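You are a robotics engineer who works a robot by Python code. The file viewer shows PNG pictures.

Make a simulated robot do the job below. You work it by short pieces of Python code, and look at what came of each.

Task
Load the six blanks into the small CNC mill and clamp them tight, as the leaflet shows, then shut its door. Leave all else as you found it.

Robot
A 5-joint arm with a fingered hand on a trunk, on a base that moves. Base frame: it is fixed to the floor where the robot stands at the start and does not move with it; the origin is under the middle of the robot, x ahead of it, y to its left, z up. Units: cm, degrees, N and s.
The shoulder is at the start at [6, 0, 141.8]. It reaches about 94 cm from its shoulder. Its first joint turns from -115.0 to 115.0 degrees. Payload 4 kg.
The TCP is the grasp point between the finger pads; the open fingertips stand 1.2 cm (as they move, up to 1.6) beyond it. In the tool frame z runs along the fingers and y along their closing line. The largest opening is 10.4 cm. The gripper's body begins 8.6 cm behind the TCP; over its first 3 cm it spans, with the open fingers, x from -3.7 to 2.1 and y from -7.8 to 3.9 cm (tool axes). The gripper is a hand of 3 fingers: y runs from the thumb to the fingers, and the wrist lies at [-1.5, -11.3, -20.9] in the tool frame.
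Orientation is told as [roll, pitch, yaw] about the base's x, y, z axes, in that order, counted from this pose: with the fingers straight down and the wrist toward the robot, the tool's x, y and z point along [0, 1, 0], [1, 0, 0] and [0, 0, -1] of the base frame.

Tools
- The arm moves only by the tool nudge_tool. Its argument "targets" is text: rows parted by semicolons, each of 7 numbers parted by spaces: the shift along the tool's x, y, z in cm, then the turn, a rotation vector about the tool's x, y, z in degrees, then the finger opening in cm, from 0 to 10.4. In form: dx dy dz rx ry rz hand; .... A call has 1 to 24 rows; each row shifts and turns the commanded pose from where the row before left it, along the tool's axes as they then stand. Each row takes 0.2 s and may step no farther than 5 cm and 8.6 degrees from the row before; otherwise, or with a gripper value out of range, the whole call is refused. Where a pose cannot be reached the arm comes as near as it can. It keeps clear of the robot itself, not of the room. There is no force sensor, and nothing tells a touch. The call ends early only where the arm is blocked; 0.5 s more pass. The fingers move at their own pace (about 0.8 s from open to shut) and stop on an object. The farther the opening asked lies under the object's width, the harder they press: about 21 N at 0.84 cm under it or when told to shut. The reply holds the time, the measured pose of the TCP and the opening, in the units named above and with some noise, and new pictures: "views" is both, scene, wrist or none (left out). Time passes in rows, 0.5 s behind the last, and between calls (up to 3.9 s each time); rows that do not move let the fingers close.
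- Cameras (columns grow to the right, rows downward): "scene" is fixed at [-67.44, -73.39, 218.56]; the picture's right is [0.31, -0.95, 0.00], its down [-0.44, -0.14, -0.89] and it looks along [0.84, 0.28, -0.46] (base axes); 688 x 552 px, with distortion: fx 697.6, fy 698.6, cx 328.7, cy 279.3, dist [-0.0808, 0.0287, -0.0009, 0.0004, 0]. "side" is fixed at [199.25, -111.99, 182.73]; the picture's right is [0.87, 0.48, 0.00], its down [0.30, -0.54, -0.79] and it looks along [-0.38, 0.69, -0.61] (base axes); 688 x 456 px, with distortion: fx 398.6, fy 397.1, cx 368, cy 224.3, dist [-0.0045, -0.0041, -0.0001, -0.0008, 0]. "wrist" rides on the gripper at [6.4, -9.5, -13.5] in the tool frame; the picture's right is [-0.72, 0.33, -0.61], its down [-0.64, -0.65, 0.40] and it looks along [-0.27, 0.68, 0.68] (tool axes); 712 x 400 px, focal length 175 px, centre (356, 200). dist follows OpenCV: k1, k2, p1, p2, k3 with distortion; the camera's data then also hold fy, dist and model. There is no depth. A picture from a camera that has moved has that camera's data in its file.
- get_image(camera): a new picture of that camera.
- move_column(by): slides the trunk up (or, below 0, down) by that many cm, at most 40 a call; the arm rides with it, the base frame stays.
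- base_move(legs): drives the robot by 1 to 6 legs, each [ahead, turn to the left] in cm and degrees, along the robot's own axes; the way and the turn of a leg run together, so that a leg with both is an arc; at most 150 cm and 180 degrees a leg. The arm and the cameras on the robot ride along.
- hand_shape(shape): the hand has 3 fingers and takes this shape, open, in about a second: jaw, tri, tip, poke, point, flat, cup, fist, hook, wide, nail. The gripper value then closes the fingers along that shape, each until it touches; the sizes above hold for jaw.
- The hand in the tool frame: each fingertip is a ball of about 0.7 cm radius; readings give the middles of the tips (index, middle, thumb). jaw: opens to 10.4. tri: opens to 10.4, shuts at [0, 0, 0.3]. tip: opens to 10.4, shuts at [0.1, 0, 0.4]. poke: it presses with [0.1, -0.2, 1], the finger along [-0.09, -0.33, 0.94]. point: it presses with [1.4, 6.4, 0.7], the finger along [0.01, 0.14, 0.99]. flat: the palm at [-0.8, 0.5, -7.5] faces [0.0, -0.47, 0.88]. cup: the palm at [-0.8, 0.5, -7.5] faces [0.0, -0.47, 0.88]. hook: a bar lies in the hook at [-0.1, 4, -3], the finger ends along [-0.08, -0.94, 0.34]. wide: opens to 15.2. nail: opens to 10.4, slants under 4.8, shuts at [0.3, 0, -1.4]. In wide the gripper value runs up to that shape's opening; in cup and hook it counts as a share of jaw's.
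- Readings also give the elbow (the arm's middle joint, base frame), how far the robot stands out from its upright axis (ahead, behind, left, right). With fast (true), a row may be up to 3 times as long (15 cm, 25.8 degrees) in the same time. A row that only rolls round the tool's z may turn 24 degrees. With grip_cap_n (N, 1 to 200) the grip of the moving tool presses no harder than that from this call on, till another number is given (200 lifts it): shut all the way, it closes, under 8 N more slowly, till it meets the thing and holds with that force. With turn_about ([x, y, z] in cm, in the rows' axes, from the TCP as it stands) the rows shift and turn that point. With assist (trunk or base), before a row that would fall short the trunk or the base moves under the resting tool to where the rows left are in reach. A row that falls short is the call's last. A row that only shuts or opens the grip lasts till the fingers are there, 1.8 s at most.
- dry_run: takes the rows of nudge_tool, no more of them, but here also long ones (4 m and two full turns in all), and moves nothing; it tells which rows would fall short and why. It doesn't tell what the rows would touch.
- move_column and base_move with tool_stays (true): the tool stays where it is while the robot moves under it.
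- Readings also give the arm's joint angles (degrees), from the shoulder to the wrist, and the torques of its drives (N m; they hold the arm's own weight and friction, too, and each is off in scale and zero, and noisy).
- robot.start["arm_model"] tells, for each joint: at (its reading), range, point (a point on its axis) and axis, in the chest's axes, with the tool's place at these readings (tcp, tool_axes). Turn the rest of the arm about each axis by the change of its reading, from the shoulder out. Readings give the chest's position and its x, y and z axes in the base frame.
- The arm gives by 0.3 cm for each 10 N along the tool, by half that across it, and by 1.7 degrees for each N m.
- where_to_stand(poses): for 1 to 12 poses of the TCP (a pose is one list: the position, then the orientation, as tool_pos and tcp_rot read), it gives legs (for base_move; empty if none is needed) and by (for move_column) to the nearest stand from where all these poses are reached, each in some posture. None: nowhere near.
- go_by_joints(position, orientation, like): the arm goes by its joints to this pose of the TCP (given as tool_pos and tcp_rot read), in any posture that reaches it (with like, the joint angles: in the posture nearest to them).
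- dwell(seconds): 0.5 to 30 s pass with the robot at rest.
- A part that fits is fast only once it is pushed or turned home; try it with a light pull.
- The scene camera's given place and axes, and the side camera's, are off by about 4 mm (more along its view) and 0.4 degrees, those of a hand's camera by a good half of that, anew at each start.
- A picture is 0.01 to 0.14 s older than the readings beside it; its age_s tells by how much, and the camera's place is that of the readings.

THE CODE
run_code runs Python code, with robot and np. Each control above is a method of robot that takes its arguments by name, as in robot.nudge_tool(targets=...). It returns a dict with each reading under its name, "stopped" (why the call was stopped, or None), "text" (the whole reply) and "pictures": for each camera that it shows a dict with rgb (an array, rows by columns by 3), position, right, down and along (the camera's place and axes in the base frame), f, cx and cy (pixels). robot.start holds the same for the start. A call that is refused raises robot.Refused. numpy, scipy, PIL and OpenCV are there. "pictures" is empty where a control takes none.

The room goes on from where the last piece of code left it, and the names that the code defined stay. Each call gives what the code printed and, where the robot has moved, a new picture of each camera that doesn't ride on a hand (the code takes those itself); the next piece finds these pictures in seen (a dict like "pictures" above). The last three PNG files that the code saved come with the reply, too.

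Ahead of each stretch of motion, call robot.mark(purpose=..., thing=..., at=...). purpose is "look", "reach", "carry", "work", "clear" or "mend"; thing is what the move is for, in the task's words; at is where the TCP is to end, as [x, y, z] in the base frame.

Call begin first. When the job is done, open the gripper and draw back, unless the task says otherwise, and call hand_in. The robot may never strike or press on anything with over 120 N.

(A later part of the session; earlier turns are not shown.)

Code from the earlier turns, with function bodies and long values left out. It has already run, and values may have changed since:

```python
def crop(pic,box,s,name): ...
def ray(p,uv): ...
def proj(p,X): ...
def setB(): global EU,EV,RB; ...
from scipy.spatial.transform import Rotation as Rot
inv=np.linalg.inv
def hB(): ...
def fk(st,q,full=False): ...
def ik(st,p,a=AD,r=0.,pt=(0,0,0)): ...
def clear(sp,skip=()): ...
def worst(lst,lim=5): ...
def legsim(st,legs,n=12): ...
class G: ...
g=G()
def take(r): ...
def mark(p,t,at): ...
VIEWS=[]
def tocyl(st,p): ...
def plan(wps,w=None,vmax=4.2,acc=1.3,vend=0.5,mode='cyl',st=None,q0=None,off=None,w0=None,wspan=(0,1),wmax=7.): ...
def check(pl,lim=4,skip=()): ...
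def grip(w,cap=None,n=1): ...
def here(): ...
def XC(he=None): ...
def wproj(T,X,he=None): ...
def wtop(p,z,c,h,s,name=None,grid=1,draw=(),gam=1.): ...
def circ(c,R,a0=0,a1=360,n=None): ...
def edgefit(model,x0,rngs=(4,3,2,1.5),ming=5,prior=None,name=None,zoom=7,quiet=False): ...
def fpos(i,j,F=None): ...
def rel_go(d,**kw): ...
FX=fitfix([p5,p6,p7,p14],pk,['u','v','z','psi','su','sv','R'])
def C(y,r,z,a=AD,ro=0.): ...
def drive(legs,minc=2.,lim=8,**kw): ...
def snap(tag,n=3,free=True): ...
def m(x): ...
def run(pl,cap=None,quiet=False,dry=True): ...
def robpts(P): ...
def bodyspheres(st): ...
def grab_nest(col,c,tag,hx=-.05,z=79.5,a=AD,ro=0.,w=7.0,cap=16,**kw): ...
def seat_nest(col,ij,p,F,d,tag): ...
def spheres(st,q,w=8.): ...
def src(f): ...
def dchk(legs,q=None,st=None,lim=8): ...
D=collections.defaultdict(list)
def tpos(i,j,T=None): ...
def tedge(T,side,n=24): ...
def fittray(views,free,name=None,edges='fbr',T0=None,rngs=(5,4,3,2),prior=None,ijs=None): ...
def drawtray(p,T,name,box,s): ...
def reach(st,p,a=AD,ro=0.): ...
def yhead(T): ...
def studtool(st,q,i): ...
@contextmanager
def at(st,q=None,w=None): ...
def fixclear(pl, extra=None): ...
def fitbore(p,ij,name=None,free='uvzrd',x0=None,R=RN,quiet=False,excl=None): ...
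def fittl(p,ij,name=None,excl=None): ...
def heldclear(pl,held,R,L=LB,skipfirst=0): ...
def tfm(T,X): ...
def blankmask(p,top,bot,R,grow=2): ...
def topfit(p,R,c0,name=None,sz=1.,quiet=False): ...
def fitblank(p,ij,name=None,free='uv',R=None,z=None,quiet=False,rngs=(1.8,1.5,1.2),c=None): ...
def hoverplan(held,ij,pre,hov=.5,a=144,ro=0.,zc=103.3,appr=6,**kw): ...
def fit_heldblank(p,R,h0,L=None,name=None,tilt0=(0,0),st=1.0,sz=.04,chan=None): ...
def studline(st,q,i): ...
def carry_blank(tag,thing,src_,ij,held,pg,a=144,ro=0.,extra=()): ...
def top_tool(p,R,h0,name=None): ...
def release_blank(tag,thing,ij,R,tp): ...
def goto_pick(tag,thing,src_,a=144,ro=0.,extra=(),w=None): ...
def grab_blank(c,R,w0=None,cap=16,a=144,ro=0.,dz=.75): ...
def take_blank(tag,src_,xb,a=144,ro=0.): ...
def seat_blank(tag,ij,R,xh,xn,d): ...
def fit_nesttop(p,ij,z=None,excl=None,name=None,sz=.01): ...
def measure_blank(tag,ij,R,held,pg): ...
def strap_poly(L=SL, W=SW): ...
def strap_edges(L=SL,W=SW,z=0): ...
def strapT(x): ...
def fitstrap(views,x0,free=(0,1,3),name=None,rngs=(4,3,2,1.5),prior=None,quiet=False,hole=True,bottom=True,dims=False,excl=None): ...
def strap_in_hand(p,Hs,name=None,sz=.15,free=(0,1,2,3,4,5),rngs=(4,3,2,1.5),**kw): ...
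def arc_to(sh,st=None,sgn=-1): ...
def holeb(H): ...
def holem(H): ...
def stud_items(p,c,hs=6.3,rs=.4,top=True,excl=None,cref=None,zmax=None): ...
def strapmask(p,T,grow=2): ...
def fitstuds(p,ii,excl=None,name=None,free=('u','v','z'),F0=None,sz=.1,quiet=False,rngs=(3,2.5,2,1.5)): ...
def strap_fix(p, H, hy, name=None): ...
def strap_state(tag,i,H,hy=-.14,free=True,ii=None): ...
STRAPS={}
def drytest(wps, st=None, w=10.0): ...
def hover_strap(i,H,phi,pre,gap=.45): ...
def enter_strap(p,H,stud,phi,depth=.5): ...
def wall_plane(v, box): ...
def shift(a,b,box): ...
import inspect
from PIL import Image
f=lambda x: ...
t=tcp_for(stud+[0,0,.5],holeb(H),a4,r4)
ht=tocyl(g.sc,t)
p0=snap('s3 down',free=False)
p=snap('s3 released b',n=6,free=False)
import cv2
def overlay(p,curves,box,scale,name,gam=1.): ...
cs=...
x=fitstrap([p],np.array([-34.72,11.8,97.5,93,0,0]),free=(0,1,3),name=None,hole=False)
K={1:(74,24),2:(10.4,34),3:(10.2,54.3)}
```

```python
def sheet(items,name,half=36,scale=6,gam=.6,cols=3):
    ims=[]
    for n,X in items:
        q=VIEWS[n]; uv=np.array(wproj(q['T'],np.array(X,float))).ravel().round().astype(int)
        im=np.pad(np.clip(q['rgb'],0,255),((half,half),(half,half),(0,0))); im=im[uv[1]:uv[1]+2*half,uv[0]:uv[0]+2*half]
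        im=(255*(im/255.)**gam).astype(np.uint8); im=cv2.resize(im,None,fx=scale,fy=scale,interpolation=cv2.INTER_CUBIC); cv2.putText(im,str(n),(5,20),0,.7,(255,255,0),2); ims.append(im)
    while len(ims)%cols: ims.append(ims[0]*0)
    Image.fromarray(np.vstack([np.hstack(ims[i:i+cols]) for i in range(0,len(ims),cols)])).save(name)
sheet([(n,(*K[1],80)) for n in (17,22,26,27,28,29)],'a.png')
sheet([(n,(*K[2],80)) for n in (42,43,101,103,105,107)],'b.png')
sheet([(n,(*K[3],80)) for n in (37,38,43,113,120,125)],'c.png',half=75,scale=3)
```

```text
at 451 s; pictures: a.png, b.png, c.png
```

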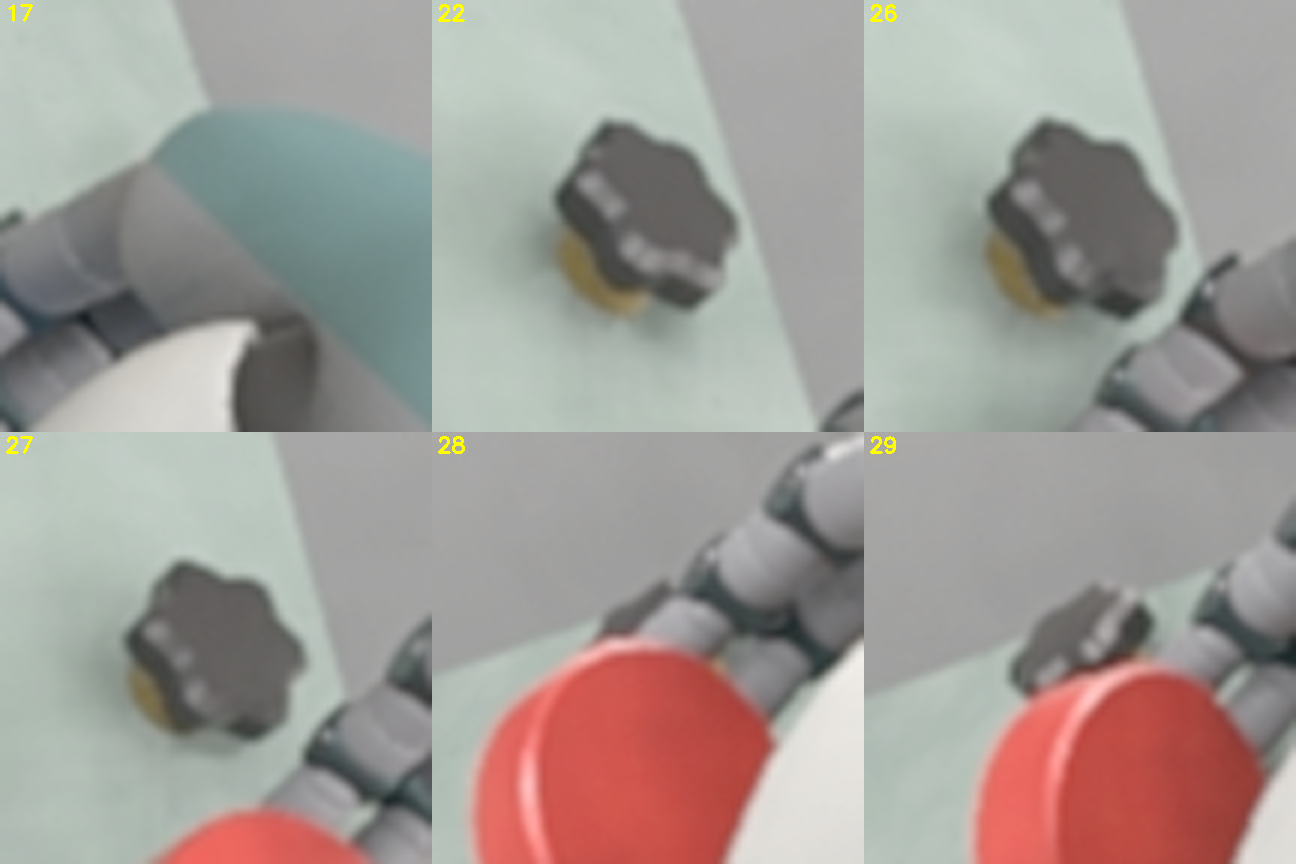

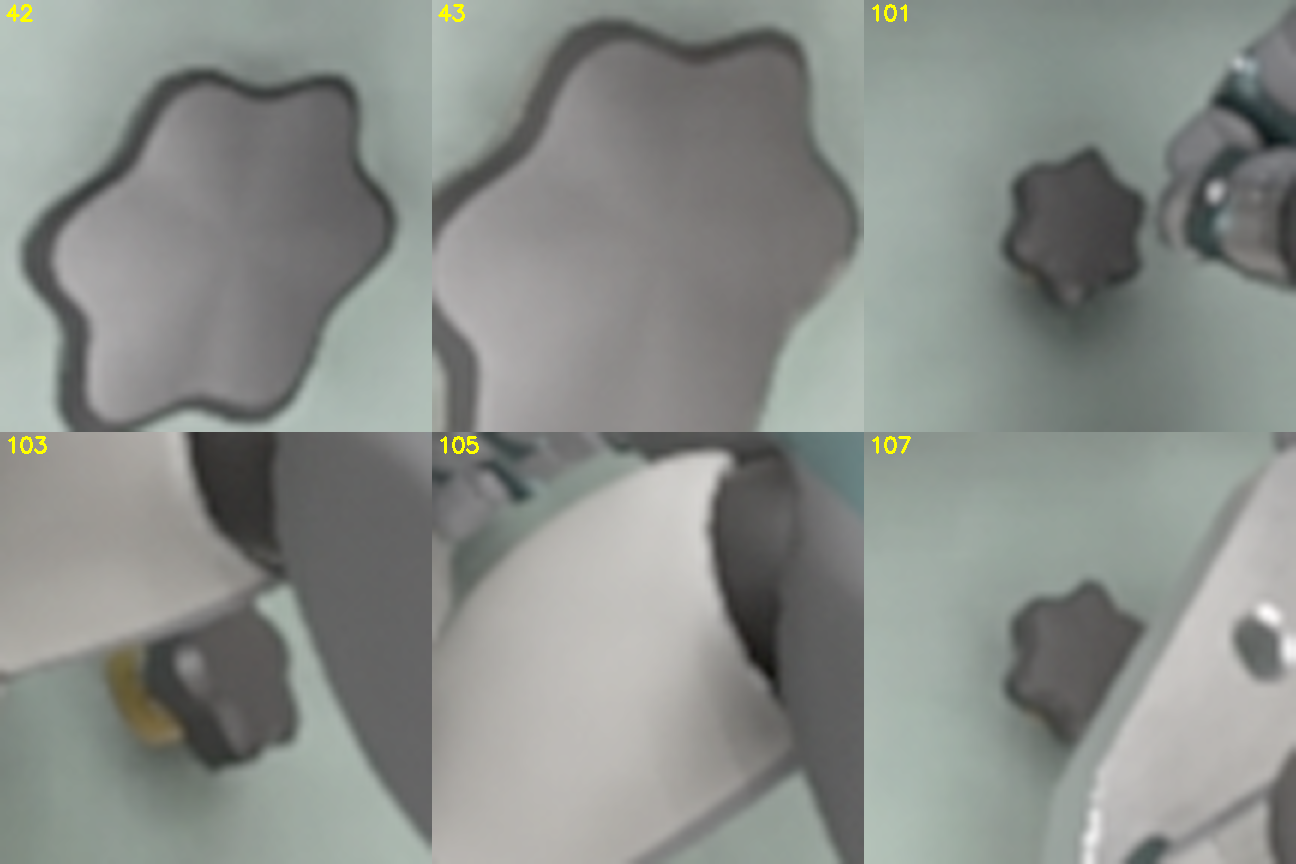

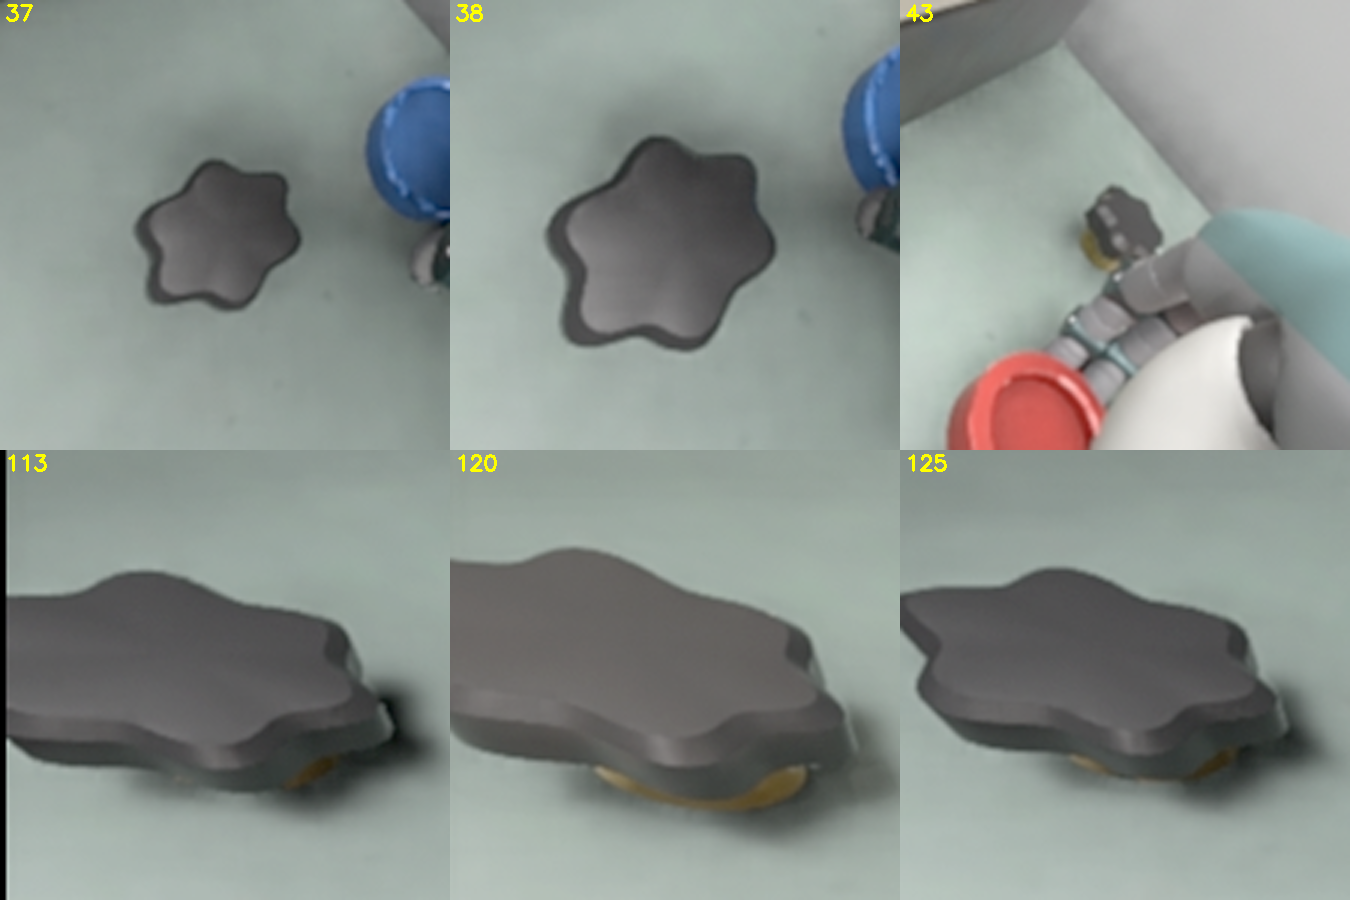

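```python
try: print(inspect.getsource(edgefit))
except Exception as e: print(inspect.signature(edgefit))
KD=dict(R0=2.0,A=.17,zt=2.5,ch=.22,z1=1.3,rh=1.2)
TH=np.radians(np.arange(0,360,5.))
def knob_rings(D):
    r=D['R0']+D['A']*np.cos(6*TH); c,s=np.cos(TH),np.sin(TH); o=np.ones_like(TH)
    k=1-D['ch']/D['R0']
    return [np.c_[r*k*c,r*k*s,o*D['zt']],np.c_[r*c,r*s,o*(D['zt']-D['ch'])],np.c_[r*c,r*s,o*D['z1']],np.c_[D['rh']*c,D['rh']*s,o*D['z1']],np.c_[D['rh']*c,D['rh']*s,o*0]]
def knobT(x):
    T=np.eye(4); T[:3,3]=x[:3]; R=Rot.from_euler('z',x[3],degrees=True)
    if len(x)>4: R=Rot.from_rotvec([x[4],x[5],0],degrees=True)*R
    T[:3,:3]=R.as_matrix(); return T
def knob_sil(p,T,D,ss=6):
    rs=[np.array(wproj(p['T'],tfm(T,r))) for r in knob_rings(D)]; a=np.vstack(rs); lo=np.floor(a.min(0))-3; hi=np.ceil(a.max(0))+3
    m=np.zeros((int((hi[1]-lo[1])*ss),int((hi[0]-lo[0])*ss)),np.uint8); f=lambda P:np.round((P-lo)*ss).astype(np.int32)
    for r in rs: cv2.fillPoly(m,[f(r)],1)
    for a_,b_ in ((0,1),(1,2),(3,4)):
        A,B_=rs[a_],rs[b_]
        for i in range(len(A)): j=(i+1)%len(A); cv2.fillConvexPoly(m,f(np.array([A[i],A[j],B_[j],B_[i]])),1)
    dt=cv2.distanceTransform(m,cv2.DIST_L2,3); sel=[]
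    for n,r in enumerate(rs):
        q=f(r); on=dt[q[:,1],q[:,0]]<=2.0
        if n==3: continue
        if on.all(): sel.append((n,np.arange(len(on)))); continue
        s0=np.argmin(on); idx=(np.arange(len(on))+s0)%len(on); cur=[]
        for i in list(idx)+[s0]:
            if on[i]: cur.append(i)
            else:
                if len(cur)>=3: sel.append((n,np.array(cur)))
                cur=[]
    return sel
# rough start values from rectified top views
for n,k,nm in ((43,2,'a.png'),(38,3,'b.png'),(27,1,'c.png')):
    wtop(VIEWS[n],80.4,K[k],4,80,nm)
```

```text
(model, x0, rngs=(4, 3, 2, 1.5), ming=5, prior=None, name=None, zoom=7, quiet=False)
at 451 s; pictures: a.png, b.png, c.png
```

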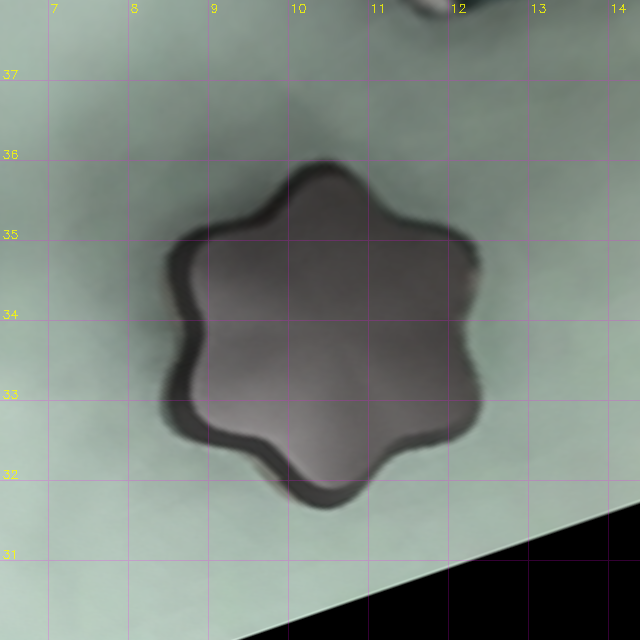

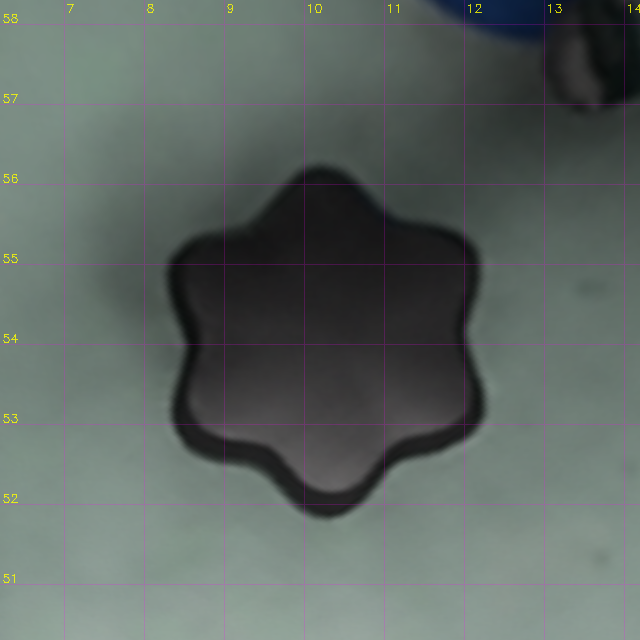

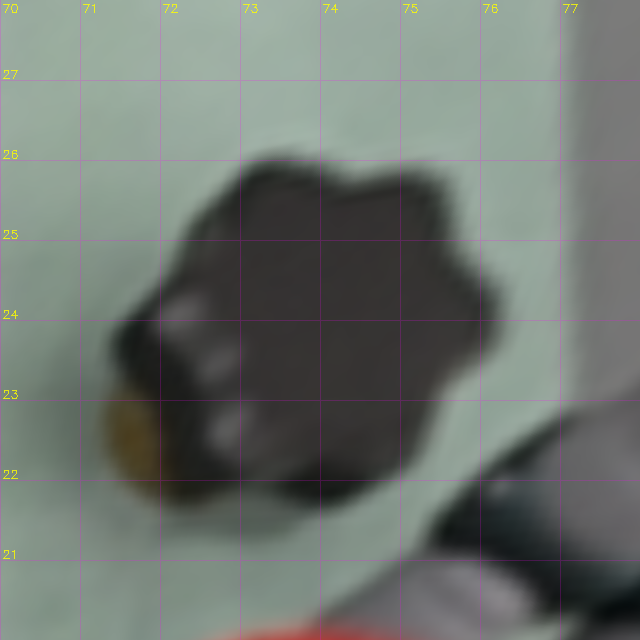

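```python
ZBn=78.05
obs=[(42,2),(43,2),(37,3),(38,3),(120,3),(125,3),(22,1),(26,1),(27,1)]
KP={1:[74.1,24.0,ZBn,5.],2:[10.45,33.85,ZBn,30.],3:[10.25,54.05,ZBn,31.]}
names=list(KD); x=np.r_[[KD[k] for k in names],[KP[k][3] for k in (1,2,3)],np.array([KP[k][:2] for n,k in obs]).ravel()]; x[0]=1.94; x[1]=.22
def unpack(x):
    D=dict(zip(names,x[:6])); return D,[knobT([x[9+2*i],x[10+2*i],ZBn,x[5+k]]) for i,(n,k) in enumerate(obs)]
for it,rg in enumerate([(5,4,3),(3,2),(2,1.5)]):
    D,Ts=unpack(x); sels=[knob_sil(VIEWS[n],T,D) for (n,k),T in zip(obs,Ts)]; x0=x.copy()
    def m(y):
        D,Ts=unpack(y); rs=knob_rings(D); return [(VIEWS[n],tfm(T,rs[r][idx]),dict(ming=4)) for (n,k),T,sel in zip(obs,Ts,sels) for r,idx in sel]
    x=edgefit(m,x,rngs=rg,prior=lambda y:(y-x0)[:6]/.2,name='a.png' if it==2 else None,zoom=4,quiet=it<2)
D,Ts=unpack(x); print(D,x[6:9],x[9:].reshape(-1,2))
```

```text
fit [ 1.95  0.21  2.62  0.15  1.53  1.22 -5.15 30.19 32.18 10.56 33.87 10.43 33.81 10.28 54.04 10.26 54.02 10.19 54.04 10.12 54.18 73.94 23.95 74.18
 24.04 74.04 24.02] sd [0.   0.   0.03 0.03 0.02 0.01 0.56 0.18 0.16 0.01 0.   0.01 0.   0.01 0.01 0.   0.01 0.01 0.01 0.01 0.01 0.02 0.02 0.02 0.01 0.02 0.02] n [50, 3, 26, 7, 42, 3, 24, 7, 41, 3, 26, 7, 5, 42, 3, 16, 4, 7, 11, 3, 5, 6, 3, 0, 0, 6, 3, 33, 5, 3, 6, 4, 21, 5, 5, 3, 7, 5, 27, 3, 26, 3, 4, 7, 4, 3, 6, 7, 39, 3, 25, 7, 4, 14, 5, 6, 10, 38, 6, 3, 16, 18, 16, 6, 6, 10, 33] med 0.18
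Traceback (most recent call last):
  File "code195", line 11, in <module>
    x=edgefit(m,x,rngs=rg,prior=lambda y:(y-x0)[:6]/.2,name='a.png' if it==2 else None,zoom=4,quiet=it<2)
TypeError: overlay() missing 2 required positional arguments: 'scale' and 'name'
at 451 s; pictures: none, as the robot has not moved
```

```python
import dis,gc,types
ovl=overlay
c=[o for o in gc.get_objects() if isinstance(o,types.FunctionType) and o.__name__=='overlay' and o is not ovl]; print(c)
ins=list(dis.get_instructions(edgefit))
for i,s in enumerate(ins):
    if s.argval=='overlay': print([(t.opname,t.argrepr) for t in ins[i-4:i+14]])
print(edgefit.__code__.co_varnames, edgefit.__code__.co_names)
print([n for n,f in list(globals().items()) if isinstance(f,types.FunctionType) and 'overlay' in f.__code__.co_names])
import linecache; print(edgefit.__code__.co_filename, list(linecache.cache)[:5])
```

```text
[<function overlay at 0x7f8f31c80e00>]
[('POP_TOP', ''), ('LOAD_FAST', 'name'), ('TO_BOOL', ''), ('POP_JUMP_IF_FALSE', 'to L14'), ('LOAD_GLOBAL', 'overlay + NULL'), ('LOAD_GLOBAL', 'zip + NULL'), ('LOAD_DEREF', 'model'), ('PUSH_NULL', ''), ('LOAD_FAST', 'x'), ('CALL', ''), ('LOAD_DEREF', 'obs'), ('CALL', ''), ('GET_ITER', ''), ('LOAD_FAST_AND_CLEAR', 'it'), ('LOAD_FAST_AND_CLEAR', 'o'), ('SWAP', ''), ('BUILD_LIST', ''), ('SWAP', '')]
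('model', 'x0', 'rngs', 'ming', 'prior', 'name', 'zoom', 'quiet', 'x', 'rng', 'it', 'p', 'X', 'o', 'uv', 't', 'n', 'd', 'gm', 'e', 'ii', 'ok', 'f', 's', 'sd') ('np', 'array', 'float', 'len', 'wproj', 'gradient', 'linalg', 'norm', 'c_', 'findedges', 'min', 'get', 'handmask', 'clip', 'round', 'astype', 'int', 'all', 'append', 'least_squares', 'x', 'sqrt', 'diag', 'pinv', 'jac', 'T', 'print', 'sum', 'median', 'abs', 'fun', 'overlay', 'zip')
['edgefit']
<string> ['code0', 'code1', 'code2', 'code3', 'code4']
at 451 s; pictures: none, as the robot has not moved
```

```python
overlay=c[0]
D,Ts=unpack(x); sels=[knob_sil(VIEWS[n],T,D) for (n,k),T in zip(obs,Ts)]; x0=x.copy()
x=edgefit(m,x,rngs=(2,1.5),prior=lambda y:(y-x0)[:6]/.2,name='a.png',zoom=4,quiet=True)
D,Ts=unpack(x); print(D,x[6:9],x[9:].reshape(-1,2))
```

```text
Traceback (most recent call last):
  File "code197", line 3, in <module>
    x=edgefit(m,x,rngs=(2,1.5),prior=lambda y:(y-x0)[:6]/.2,name='a.png',zoom=4,quiet=True)
TypeError: overlay() takes 2 positional arguments but 3 were given
at 451 s; pictures: none, as the robot has not moved
```

```python
for i,s in enumerate(ins):
    if s.argval=='overlay': print([(t.opname,t.argrepr) for t in ins[i+14:i+45]])
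    if s.argval=='append': print([(t.opname,t.argrepr) for t in ins[i-2:i+25]])
```

```text
[('STORE_FAST', 'ok'), ('LOAD_DEREF', 'obs'), ('LOAD_ATTR', 'append + NULL|self'), ('LOAD_FAST', 'e'), ('LOAD_FAST', 'n'), ('LOAD_FAST', 'ok'), ('BUILD_TUPLE', ''), ('CALL', ''), ('POP_TOP', ''), ('EXTENDED_ARG', ''), ('JUMP_BACKWARD', 'to L2'), ('END_FOR', ''), ('POP_TOP', ''), ('LOAD_FAST', 'model'), ('LOAD_FAST', 'obs'), ('LOAD_FAST', 'prior'), ('BUILD_TUPLE', ''), ('LOAD_CONST', '<code object f at 0x7f8f21559960, file "<string>", line 76>'), ('MAKE_FUNCTION', ''), ('SET_FUNCTION_ATTRIBUTE', 'closure'), ('STORE_FAST', 'f'), ('LOAD_GLOBAL', 'least_squares + NULL'), ('LOAD_FAST', 'f'), ('LOAD_FAST', 'x'), ('LOAD_CONST', "'cauchy'"), ('LOAD_CONST', '0.4'), ('LOAD_CONST', "('loss', 'f_scale')")]
[('GET_ITER', ''), ('FOR_ITER', 'to L13'), ('UNPACK_SEQUENCE', ''), ('STORE_FAST_STORE_FAST', 'it, o'), ('LOAD_FAST', 'it'), ('LOAD_CONST', '0'), ('BINARY_SUBSCR', ''), ('LOAD_FAST', 'it'), ('LOAD_CONST', '1'), ('BINARY_SUBSCR', ''), ('LOAD_FAST', 'o'), ('LOAD_CONST', '0'), ('BINARY_SUBSCR', ''), ('LOAD_FAST', 'o'), ('LOAD_CONST', '2'), ('BINARY_SUBSCR', ''), ('BINARY_SUBSCR', ''), ('BUILD_TUPLE', ''), ('LIST_APPEND', ''), ('JUMP_BACKWARD', 'to L12'), ('END_FOR', ''), ('POP_TOP', ''), ('SWAP', ''), ('STORE_FAST', 'o'), ('STORE_FAST', 'it'), ('LOAD_FAST_LOAD_FAST', 'name, zoom'), ('CALL', ''), ('POP_TOP', ''), ('LOAD_FAST', 'x'), ('RETURN_VALUE', ''), ('SWAP', '')]
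at 451 s; pictures: none, as the robot has not moved
```

```python
def overlay(items,name,zoom,gam=.7):
    ps=[]
    for p_,X,e in items:
        if not any(p_ is q for q in ps): ps.append(p_)
    ims=[]
    for q in ps:
        uv=np.vstack([np.array(wproj(q['T'],X)).reshape(-1,2) for p_,X,e in items if p_ is q]); E=np.vstack([np.array(e).reshape(-1,2) for p_,X,e in items if p_ is q])
        lo=np.clip(np.floor(uv.min(0))-14,0,None).astype(int); hi=np.minimum(np.ceil(uv.max(0))+14,[712,400]).astype(int)
        im=(255*(np.clip(q['rgb'],0,255)/255.)**gam).astype(np.uint8)[lo[1]:hi[1],lo[0]:hi[0]]; im=cv2.resize(im,None,fx=zoom,fy=zoom,interpolation=cv2.INTER_CUBIC)
        for P,col in ((uv,(0,255,0)),(E,(255,0,255))):
            for u,v in P: cv2.circle(im,(int((u-lo[0]+.5)*zoom),int((v-lo[1]+.5)*zoom)),1,col,-1)
        ims.append(im)
    W=1500; rows=[[]]
    for im in ims:
        if rows[-1] and sum(i.shape[1] for i in rows[-1])+im.shape[1]>W: rows.append([])
        rows[-1].append(im)
    R=[np.hstack([np.pad(i,((0,max(j.shape[0] for j in r)-i.shape[0]),(0,4),(0,0))) for i in r]) for r in rows]; w=max(r.shape[1] for r in R)
    Image.fromarray(np.vstack([np.pad(r,((0,4),(0,w-r.shape[1]),(0,0))) for r in R])).save(name)
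x=edgefit(m,x,rngs=(2,1.5),prior=lambda y:(y-x0)[:6]/.2,name='a.png',zoom=4,quiet=True)
D,Ts=unpack(x); print(D,x[6:9],x[9:].reshape(-1,2))
```

```text
{'R0': np.float64(1.9464306368059898), 'A': np.float64(0.20952747923754597), 'zt': np.float64(2.6203636624956137), 'ch': np.float64(0.1516921330968755), 'z1': np.float64(1.525111990658827), 'rh': np.float64(1.2180813982192908)} [-5.15 30.19 32.18] [[10.56 33.87]
 [10.43 33.81]
 [10.28 54.04]
 [10.26 54.02]
 [10.19 54.04]
 [10.12 54.18]
 [73.94 23.95]
 [74.18 24.04]
 [74.04 24.02]]
at 451 s; pictures: a.png
```

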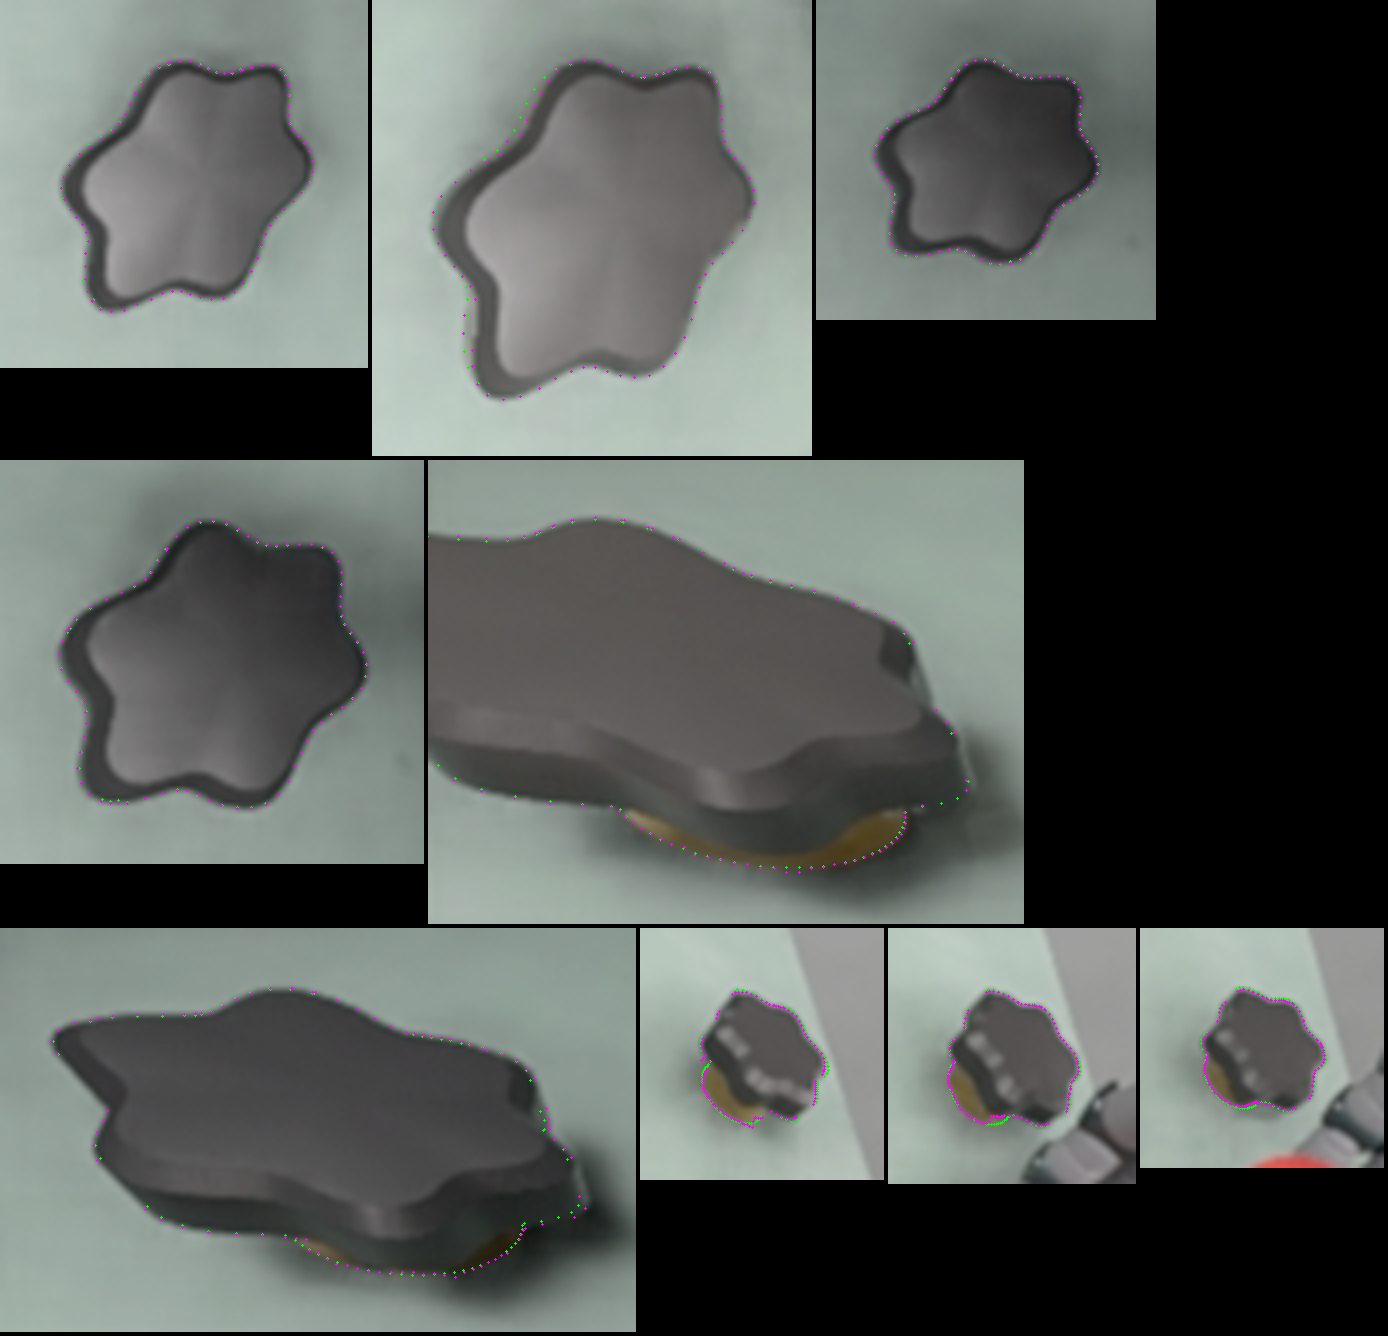

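```python
KD={k:float(v) for k,v in D.items()}
KP={1:[74.05,24.0,ZBn,-5.15],2:[10.5,33.84,ZBn,30.2],3:[10.22,54.06,ZBn,32.2]}
LC=np.array([(27,20.5,78.2),(67.3,33.2,78.2),(62.5,47.6,104.5),(22.25,34.8,104.6)])
def lpt(s,t): return LC[0]+np.multiply.outer(s,LC[1]-LC[0])+np.multiply.outer(t,LC[3]-LC[0])
L=[]
for n,q in enumerate(VIEWS):
    P=lpt(np.array([.02,.25,.25,.02]),np.array([.05,.05,.42,.42])); cam=q['T']@XC(); 
    if ((inv(cam)@np.c_[P,np.ones(4)].T)[2]<=0).any(): continue
    uv=np.array(wproj(q['T'],P)); 
    if (uv.min(0)>0).all() and (uv.max(0)<[712,400]).all(): L.append((round(cv2.contourArea(uv.astype(np.float32))),n,uv.mean(0).round().tolist()))
L.sort(reverse=True); print(L[:14])
S,Tt=np.meshgrid(np.linspace(-.03,.5,500),np.linspace(.5,-.03,360)); ims=[]
for _,n,c in [l for l in L if l[2][0]<400][:6]:
    q=VIEWS[n]; uv=np.array(wproj(q['T'],lpt(S,Tt).reshape(-1,3))).reshape(360,500,2).astype(np.float32)
    im=cv2.remap(np.clip(q['rgb'],0,255).astype(np.uint8),uv[...,0],uv[...,1],cv2.INTER_CUBIC); cv2.putText(im,str(n),(5,20),0,.7,(255,0,0),2); ims.append(im)
while len(ims)<6: ims.append(ims[0]*0)
Image.fromarray(np.vstack([np.hstack(ims[:3]),np.hstack(ims[3:])])).save('a.png')
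```

```text
[(11566, 24, [142.0, 80.0]), (5848, 63, [297.0, 67.0]), (4069, 76, [407.0, 157.0]), (3521, 75, [390.0, 169.0]), (3184, 1, [275.0, 131.0]), (2847, 86, [445.0, 211.0]), (2837, 58, [361.0, 72.0]), (2473, 85, [429.0, 219.0]), (2461, 57, [349.0, 90.0]), (2356, 81, [480.0, 245.0]), (2086, 80, [461.0, 249.0]), (1962, 71, [475.0, 214.0]), (1751, 70, [459.0, 215.0]), (983, 69, [362.0, 164.0])]
at 451 s; pictures: a.png
```

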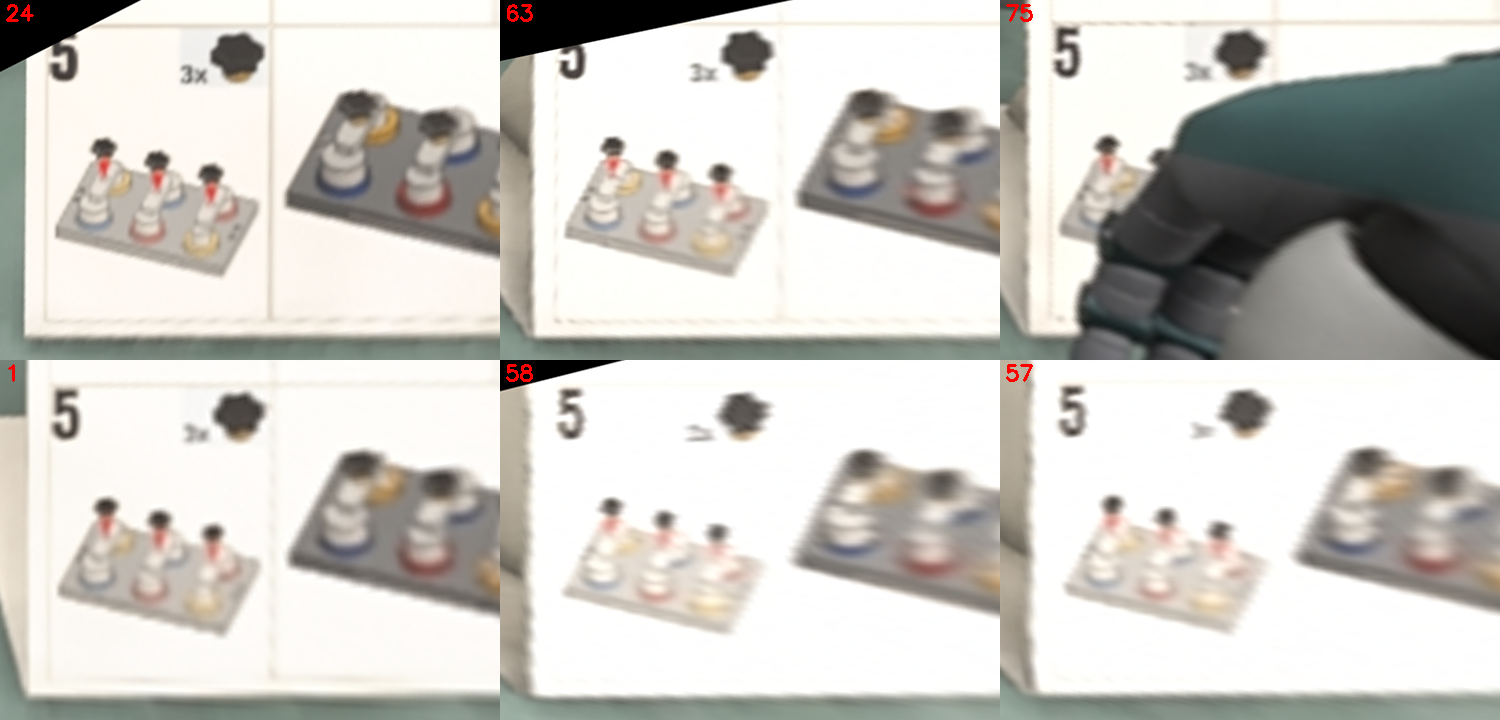

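```python
h0=tocyl(g.sc,here()); print(h0)
a0,r0=g.qc[1:4].sum(),g.qc[4]
for yaw in (55,45,35):
    pl=plan([(*(here()+[0,0,2.5]),a0,r0),C(h0[0]-1,53,103.5),C(h0[0]-6,44,103),C(yaw,40,99)],w=6.6,wspan=(.4,1)); print(yaw,len(pl['ws']),check(pl,5,('plate',)),fixclear(pl),pl['qs'][-1])
    for az,r in ((117,58),(117,64),(112,60)):
        sh=np.array(KP[2][:2])-r*np.array([np.cos(np.radians(az)),np.sin(np.radians(az))])
        for L0 in (0,35):
            st1=legsim(g.sc,[[L0,0]])[-1] if L0 else g.sc; legs=([[L0,0]] if L0 else [])+arc_to(sh,st1,1); st=legsim(g.sc,legs)[-1]
            q=ik(st,np.array([*KP[2][:2],80.4])); print('  ',az,r,np.round(legs,1).tolist(),st,dchk(legs,pl['qs'][-1],lim=6),'| q',q,worst([clear(spheres(st,q,6.6))],6))
```

```text
[np.float64(75.56464961982607), np.float64(58.47389719580532), np.float64(97.48332193766687)]
55 12 {'cab': (4.5, 'cam', 2)} (4.15, 'fing', -1, 0) [-52.34  23.08 143.67 -23.75   0.  ]
   117 58 [[84.0, 22.0]] [ 31.61 -20.79  29.43 124.  ] {'rwall': (-1.0, 'fing', 3), 'post': (-1.2, 'fing', 3), 'leg1': (3.4, 'base', 7)} | q [-86.09  66.54  96.32 -19.87   0.  ] {'bench': (2.0, 'thumb', 0), 'plinth': (5.6, 'fing', 0), 'leaf': (5.5, 'roll', 0)}
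   117 58 [[35.0, 0.0], [50.6, 34.6]] [ 32.37 -21.85  41.96 124.  ] {'rwall': (1.4, 'fing', 6), 'post': (0.8, 'fing', 6), 'leaf': (5.1, 'fing', 23)} | q [-73.56  66.54  96.32 -19.87   0.  ] {'bench': (2.0, 'thumb', 0), 'plinth': (5.6, 'fing', 0), 'leaf': (5.5, 'roll', 0)}
   117 64 [[84.7, 15.0]] [ 34.01 -25.47  22.37 124.  ] {'rwall': (-0.8, 'fing', 2), 'post': (-1.1, 'fing', 2), 'leg1': (5.7, 'base', 6)} | q [-93.29  71.4   81.88 -10.27   0.  ] {'bench': (2.0, 'thumb', 0), 'plinth': (5.6, 'fing', 0), 'leaf': (5.5, 'roll', 0)}
   117 64 [[35.0, 0.0], [50.4, 23.4]] [ 34.4  -26.26  30.83 124.  ] {'rwall': (1.4, 'fing', 6), 'post': (0.8, 'fing', 6)} | q [-84.83  71.4   81.88 -10.27   0.  ] {'bench': (2.0, 'thumb', 0), 'plinth': (5.6, 'fing', 0), 'leaf': (5.5, 'roll', 0)}
   112 60 [[78.9, 18.8]] [ 27.59 -24.44  26.22 124.  ] {'rwall': (-1.1, 'fing', 3), 'post': (-1.2, 'fing', 3), 'leg1': (4.0, 'base', 7)} | q [-84.35  67.96  91.79 -16.75   0.  ] {'bench': (2.0, 'thumb', 0), 'rwall': (5.0, 'cam', 0), 'plinth': (6.0, 'fing', 0)}
   112 60 [[35.0, 0.0], [45.1, 30.5]] [ 28.24 -25.48  37.92 124.  ] {'rwall': (1.4, 'fing', 6), 'post': (0.8, 'fing', 6)} | q [-72.65  67.96  91.79 -16.75   0.  ] {'bench': (2.0, 'thumb', 0), 'rwall': (5.0, 'cam', 0), 'plinth': (6.0, 'fing', 0)}
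45 13 {'cab': (4.5, 'cam', 2)} (4.15, 'fing', -1, 0) [-42.32  23.13 143.56 -23.69   0.  ]
   117 58 [[84.0, 22.0]] [ 31.61 -20.79  29.43 124.  ] {'rwall': (3.0, 'fing', 2), 'post': (2.8, 'fing', 2), 'leg1': (3.4, 'base', 7)} | q [-86.09  66.54  96.32 -19.87   0.  ] {'bench': (2.0, 'thumb', 0), 'plinth': (5.6, 'fing', 0), 'leaf': (5.5, 'roll', 0)}
   117 58 [[35.0, 0.0], [50.6, 34.6]] [ 32.37 -21.85  41.96 124.  ] {'post': (6.0, 'fing', 4)} | q [-73.56  66.54  96.32 -19.87   0.  ] {'bench': (2.0, 'thumb', 0), 'plinth': (5.6, 'fing', 0), 'leaf': (5.5, 'roll', 0)}
   117 64 [[84.7, 15.0]] [ 34.01 -25.47  22.37 124.  ] {'rwall': (4.8, 'fing', 1), 'post': (4.2, 'fing', 1), 'leg1': (5.7, 'base', 6)} | q [-93.29  71.4   81.88 -10.27   0.  ] {'bench': (2.0, 'thumb', 0), 'plinth': (5.6, 'fing', 0), 'leaf': (5.5, 'roll', 0)}
   117 64 [[35.0, 0.0], [50.4, 23.4]] [ 34.4  -26.26  30.83 124.  ] {'post': (6.0, 'fing', 4)} | q [-84.83  71.4   81.88 -10.27   0.  ] {'bench': (2.0, 'thumb', 0), 'plinth': (5.6, 'fing', 0), 'leaf': (5.5, 'roll', 0)}
   112 60 [[78.9, 18.8]] [ 27.59 -24.44  26.22 124.  ] {'rwall': (3.2, 'fing', 2), 'post': (2.8, 'fing', 2), 'leg1': (4.0, 'base', 7)} | q [-84.35  67.96  91.79 -16.75   0.  ] {'bench': (2.0, 'thumb', 0), 'rwall': (5.0, 'cam', 0), 'plinth': (6.0, 'fing', 0)}
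   112 60 [[35.0, 0.0], [45.1, 30.5]] [ 28.24 -25.48  37.92 124.  ] {'post': (6.0, 'fing', 4)} | q [-72.65  67.96  91.79 -16.75   0.  ] {'bench': (2.0, 'thumb', 0), 'rwall': (5.0, 'cam', 0), 'plinth': (6.0, 'fing', 0)}
35 15 {'cab': (4.5, 'cam', 2)} (4.15, 'fing', -1, 0) [-32.32  23.18 143.44 -23.62   0.  ]
   117 58 [[84.0, 22.0]] [ 31.61 -20.79  29.43 124.  ] {'leg1': (3.4, 'base', 7)} | q [-86.09  66.54  96.32 -19.87   0.  ] {'bench': (2.0, 'thumb', 0), 'plinth': (5.6, 'fing', 0), 'leaf': (5.5, 'roll', 0)}
   117 58 [[35.0, 0.0], [50.6, 34.6]] [ 32.37 -21.85  41.96 124.  ] {} | q [-73.56  66.54  96.32 -19.87   0.  ] {'bench': (2.0, 'thumb', 0), 'plinth': (5.6, 'fing', 0), 'leaf': (5.5, 'roll', 0)}
   117 64 [[84.7, 15.0]] [ 34.01 -25.47  22.37 124.  ] {'leg1': (5.7, 'base', 6)} | q [-93.29  71.4   81.88 -10.27   0.  ] {'bench': (2.0, 'thumb', 0), 'plinth': (5.6, 'fing', 0), 'leaf': (5.5, 'roll', 0)}
   117 64 [[35.0, 0.0], [50.4, 23.4]] [ 34.4  -26.26  30.83 124.  ] {} | q [-84.83  71.4   81.88 -10.27   0.  ] {'bench': (2.0, 'thumb', 0), 'plinth': (5.6, 'fing', 0), 'leaf': (5.5, 'roll', 0)}
   112 60 [[78.9, 18.8]] [ 27.59 -24.44  26.22 124.  ] {'leg1': (4.0, 'base', 7)} | q [-84.35  67.96  91.79 -16.75   0.  ] {'bench': (2.0, 'thumb', 0), 'rwall': (5.0, 'cam', 0), 'plinth': (6.0, 'fing', 0)}
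   112 60 [[35.0, 0.0], [45.1, 30.5]] [ 28.24 -25.48  37.92 124.  ] {} | q [-72.65  67.96  91.79 -16.75   0.  ] {'bench': (2.0, 'thumb', 0), 'rwall': (5.0, 'cam', 0), 'plinth': (6.0, 'fing', 0)}
at 451 s; pictures: none, as the robot has not moved
```

```python
pl=plan([(*(here()+[0,0,2.5]),a0,r0),C(h0[0]-1,53,103.5),C(h0[0]-6,44,103),C(39,40,99)],w=6.6,wspan=(.4,1))
mark('clear','third strap',fk(g.sc,pl['qs'][-1])[:3,3]); run(pl,cap=16)
mark('reach','first star knob',(*KP[2][:2],80.4))
az,r=117,64; sh=np.array(KP[2][:2])-r*np.array([np.cos(np.radians(az)),np.sin(np.radians(az))])
drive(arc_to(sh,g.sc,1))
g.off=np.array([0,0,-.25]); t=np.array([*KP[2][:2],84.]); ht=tocyl(g.sc,t); print(ht,ht[0]+g.sc[2])
pl=plan([C(ht[0]-14,41,94),C(ht[0]-2,49,89.5),C(ht[0],ht[1]-3,85.6),(*t,143,0)]); print(len(pl['ws']),check(pl,7),max(q[2] for q in pl['qs']))
```

```text
Traceback (most recent call last):
  File "code202", line 2, in <module>
    mark('clear','third strap',fk(g.sc,pl['qs'][-1])[:3,3]); run(pl,cap=16)
                                                             ~~~^^^^^^^^^^^
  File "code60", line 23, in run
    r=robot.nudge_tool(targets=txt(rows[a:b]),**kw); take(r); g.qc=qs[b].copy(); g.wc=float(ws[b-1])
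                                                     ~~~~^^^
ValueError: setting an array element with a sequence. The requested array has an inhomogeneous shape after 1 dimensions. The detected shape was (4,) + inhomogeneous part.
at 455 s; pictures: scene, side
```

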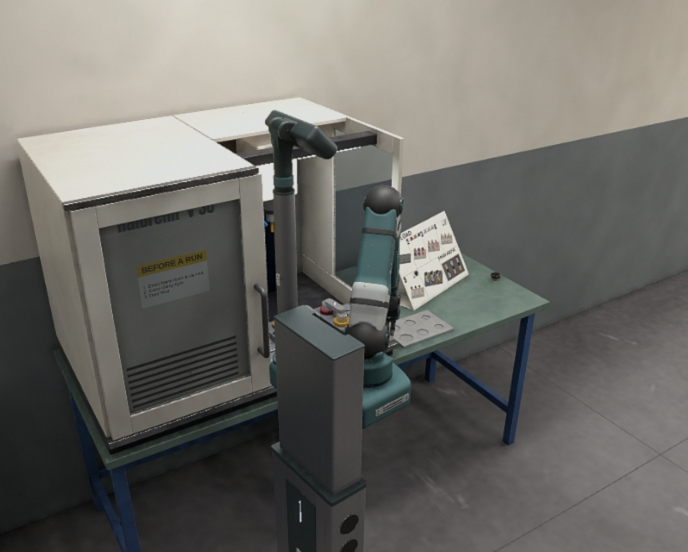

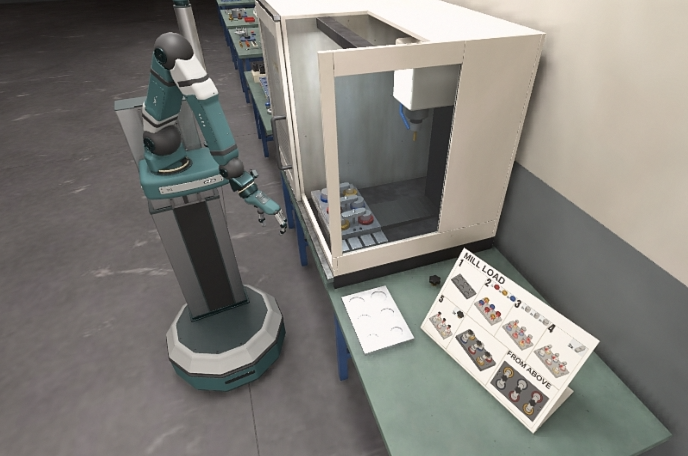

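```python
def allnames(code):
    s=set()
    for i in dis.get_instructions(code):
        if i.opname=='LOAD_GLOBAL': s.add(i.argval)
    for k in code.co_consts:
        if isinstance(k,types.CodeType): s|=allnames(k)
    return s
mine=['K','D','TH','L','S','Tt','LC','obs','names','m','c','x','L0','a0','r0','h0','KD','KP','ZBn','sheet','unpack','Ts','sels','x0','ims','im','q','uv','P','cam','az','r','sh','st','st1','legs','yaw','ins','s','i','n','k','u','v','X','d','zc','cs','H0','H1','H2','Hr','p0','t','ht','f','phi','stud','lpt','it','rg','nm','p_pre','a4','r4','ovl']
for nme,fn in list(globals().items()):
    if isinstance(fn,types.FunctionType):
        z=allnames(fn.__code__)&set(mine)
        if z: print(nme,fn.__code__.co_filename,z)
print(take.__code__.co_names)
```

```text
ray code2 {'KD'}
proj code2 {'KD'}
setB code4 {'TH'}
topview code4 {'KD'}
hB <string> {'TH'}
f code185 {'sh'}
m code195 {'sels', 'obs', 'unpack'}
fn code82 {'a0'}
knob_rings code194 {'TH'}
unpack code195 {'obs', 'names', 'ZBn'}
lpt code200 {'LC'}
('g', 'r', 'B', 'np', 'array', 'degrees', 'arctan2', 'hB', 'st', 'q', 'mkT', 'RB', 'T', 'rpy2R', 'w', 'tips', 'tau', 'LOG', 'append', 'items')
at 455 s; pictures: none, as the robot has not moved
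```

```python
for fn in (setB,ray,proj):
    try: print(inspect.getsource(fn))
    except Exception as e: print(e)
dis.dis(hB); print(RB)
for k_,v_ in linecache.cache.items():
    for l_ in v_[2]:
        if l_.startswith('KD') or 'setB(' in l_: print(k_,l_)
```

```text
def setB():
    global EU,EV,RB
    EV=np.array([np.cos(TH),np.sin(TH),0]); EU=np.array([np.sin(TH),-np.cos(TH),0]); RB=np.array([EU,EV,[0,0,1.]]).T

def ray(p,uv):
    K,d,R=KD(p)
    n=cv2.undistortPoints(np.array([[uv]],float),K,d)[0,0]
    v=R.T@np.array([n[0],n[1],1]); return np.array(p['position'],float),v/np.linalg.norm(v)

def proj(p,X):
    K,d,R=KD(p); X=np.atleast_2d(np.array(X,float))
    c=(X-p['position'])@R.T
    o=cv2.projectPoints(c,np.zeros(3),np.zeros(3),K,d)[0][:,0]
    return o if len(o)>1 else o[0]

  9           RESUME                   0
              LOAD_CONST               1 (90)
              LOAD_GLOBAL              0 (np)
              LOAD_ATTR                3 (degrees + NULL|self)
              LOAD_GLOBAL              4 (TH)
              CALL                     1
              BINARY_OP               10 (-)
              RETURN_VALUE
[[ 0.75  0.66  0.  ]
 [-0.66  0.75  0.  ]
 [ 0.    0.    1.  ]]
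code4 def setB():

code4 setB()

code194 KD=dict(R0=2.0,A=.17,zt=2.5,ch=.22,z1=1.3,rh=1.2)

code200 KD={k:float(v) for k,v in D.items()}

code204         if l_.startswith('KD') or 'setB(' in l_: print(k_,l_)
at 455 s; pictures: none, as the robot has not moved
```

```python
KN=dict(KD); KTH=np.radians(np.arange(0,360,5.))
TH=float(np.arctan2(EV[1],EV[0]))
src=linecache.cache['code2'][2]; i0=[i for i,l in enumerate(src) if l.startswith('def KD')][0]; i1=[i for i,l in enumerate(src) if i>i0 and l.startswith('def ')][0]
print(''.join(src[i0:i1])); exec(''.join(src[i0:i1]),globals())
def knob_rings(D):
    r=D['R0']+D['A']*np.cos(6*KTH); c,s=np.cos(KTH),np.sin(KTH); o=np.ones_like(KTH); k=1-D['ch']/D['R0']
    return [np.c_[r*k*c,r*k*s,o*D['zt']],np.c_[r*c,r*s,o*(D['zt']-D['ch'])],np.c_[r*c,r*s,o*D['z1']],np.c_[D['rh']*c,D['rh']*s,o*D['z1']],np.c_[D['rh']*c,D['rh']*s,o*0]]
def used_globals():
    s=set()
    for fn in list(globals().values()):
        if isinstance(fn,types.FunctionType) and fn.__globals__ is globals(): s|=allnames(fn.__code__)
    return sorted(n for n in s if n in globals() and not isinstance(globals()[n],(types.FunctionType,types.ModuleType)))
print(used_globals())
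take(g.r); g.qc=pl['qs'][-1].copy(); g.wc=float(pl['ws'][-1]); print(len(pl['ws']),g.r['stopped'],g.T[:3,3],fk(g.sc,g.qc)[:3,3],g.q,g.qc,g.st,g.sc,g.w)
```

```text
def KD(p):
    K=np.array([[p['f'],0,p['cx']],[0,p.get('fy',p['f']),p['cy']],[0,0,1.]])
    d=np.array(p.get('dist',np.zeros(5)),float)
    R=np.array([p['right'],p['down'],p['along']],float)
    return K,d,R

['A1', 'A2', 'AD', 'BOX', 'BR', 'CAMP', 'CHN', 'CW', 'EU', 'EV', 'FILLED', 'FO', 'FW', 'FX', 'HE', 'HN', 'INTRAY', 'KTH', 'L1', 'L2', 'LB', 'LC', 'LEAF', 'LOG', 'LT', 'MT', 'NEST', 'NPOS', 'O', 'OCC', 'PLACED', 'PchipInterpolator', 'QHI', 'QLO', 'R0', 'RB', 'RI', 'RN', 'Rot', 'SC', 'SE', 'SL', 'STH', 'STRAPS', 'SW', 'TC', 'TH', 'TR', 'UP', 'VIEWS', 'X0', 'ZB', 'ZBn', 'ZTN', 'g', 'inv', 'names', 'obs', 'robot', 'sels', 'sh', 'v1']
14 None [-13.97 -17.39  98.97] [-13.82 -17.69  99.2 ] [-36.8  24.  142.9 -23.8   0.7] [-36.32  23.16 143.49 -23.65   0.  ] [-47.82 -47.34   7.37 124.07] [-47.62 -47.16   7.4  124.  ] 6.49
at 455 s; pictures: none, as the robot has not moved
```

```python
mark('reach','first star knob',(*KP[2][:2],80.4))
az,r=117,64; sh=np.array(KP[2][:2])-r*np.array([np.cos(np.radians(az)),np.sin(np.radians(az))])
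drive(arc_to(sh,g.sc,1))
g.off=np.array([0,0,-.25]); t=np.array([*KP[2][:2],83.]); ht=tocyl(g.sc,t); print(ht,ht[0]+g.sc[2])
pl=plan([C(ht[0]-14,41,94),C(ht[0]-2,49,89.5),C(ht[0],ht[1]-3.5,85.2),(*t,143,0)]); print(len(pl['ws']),check(pl,7),max(q[2] for q in pl['qs']))
```

```text
legs [[84.7, 15.0]] near {'leg1': (5.7, 'base', 6)}
stand [ 33.36 -25.42  22.61 124.06] shoulder [ 38.89 -23.11 124.06] d [-0.13  0.35 -0.21] dq [-0.38  0.84 -0.49 -0.25  0.5 ]
[np.float64(93.89065326556516), np.float64(63.63735583981034), np.float64(83.0)] 116.49986154614643
18 {'leaf': (4.6, 'fing', 10), 'bench': (4.9, 'thumb', 17), 'rwall': (6.0, 'cam', 17), 'plinth': (6.2, 'fing', 17)} 143.488663761599
at 459 s; pictures: scene, side
```

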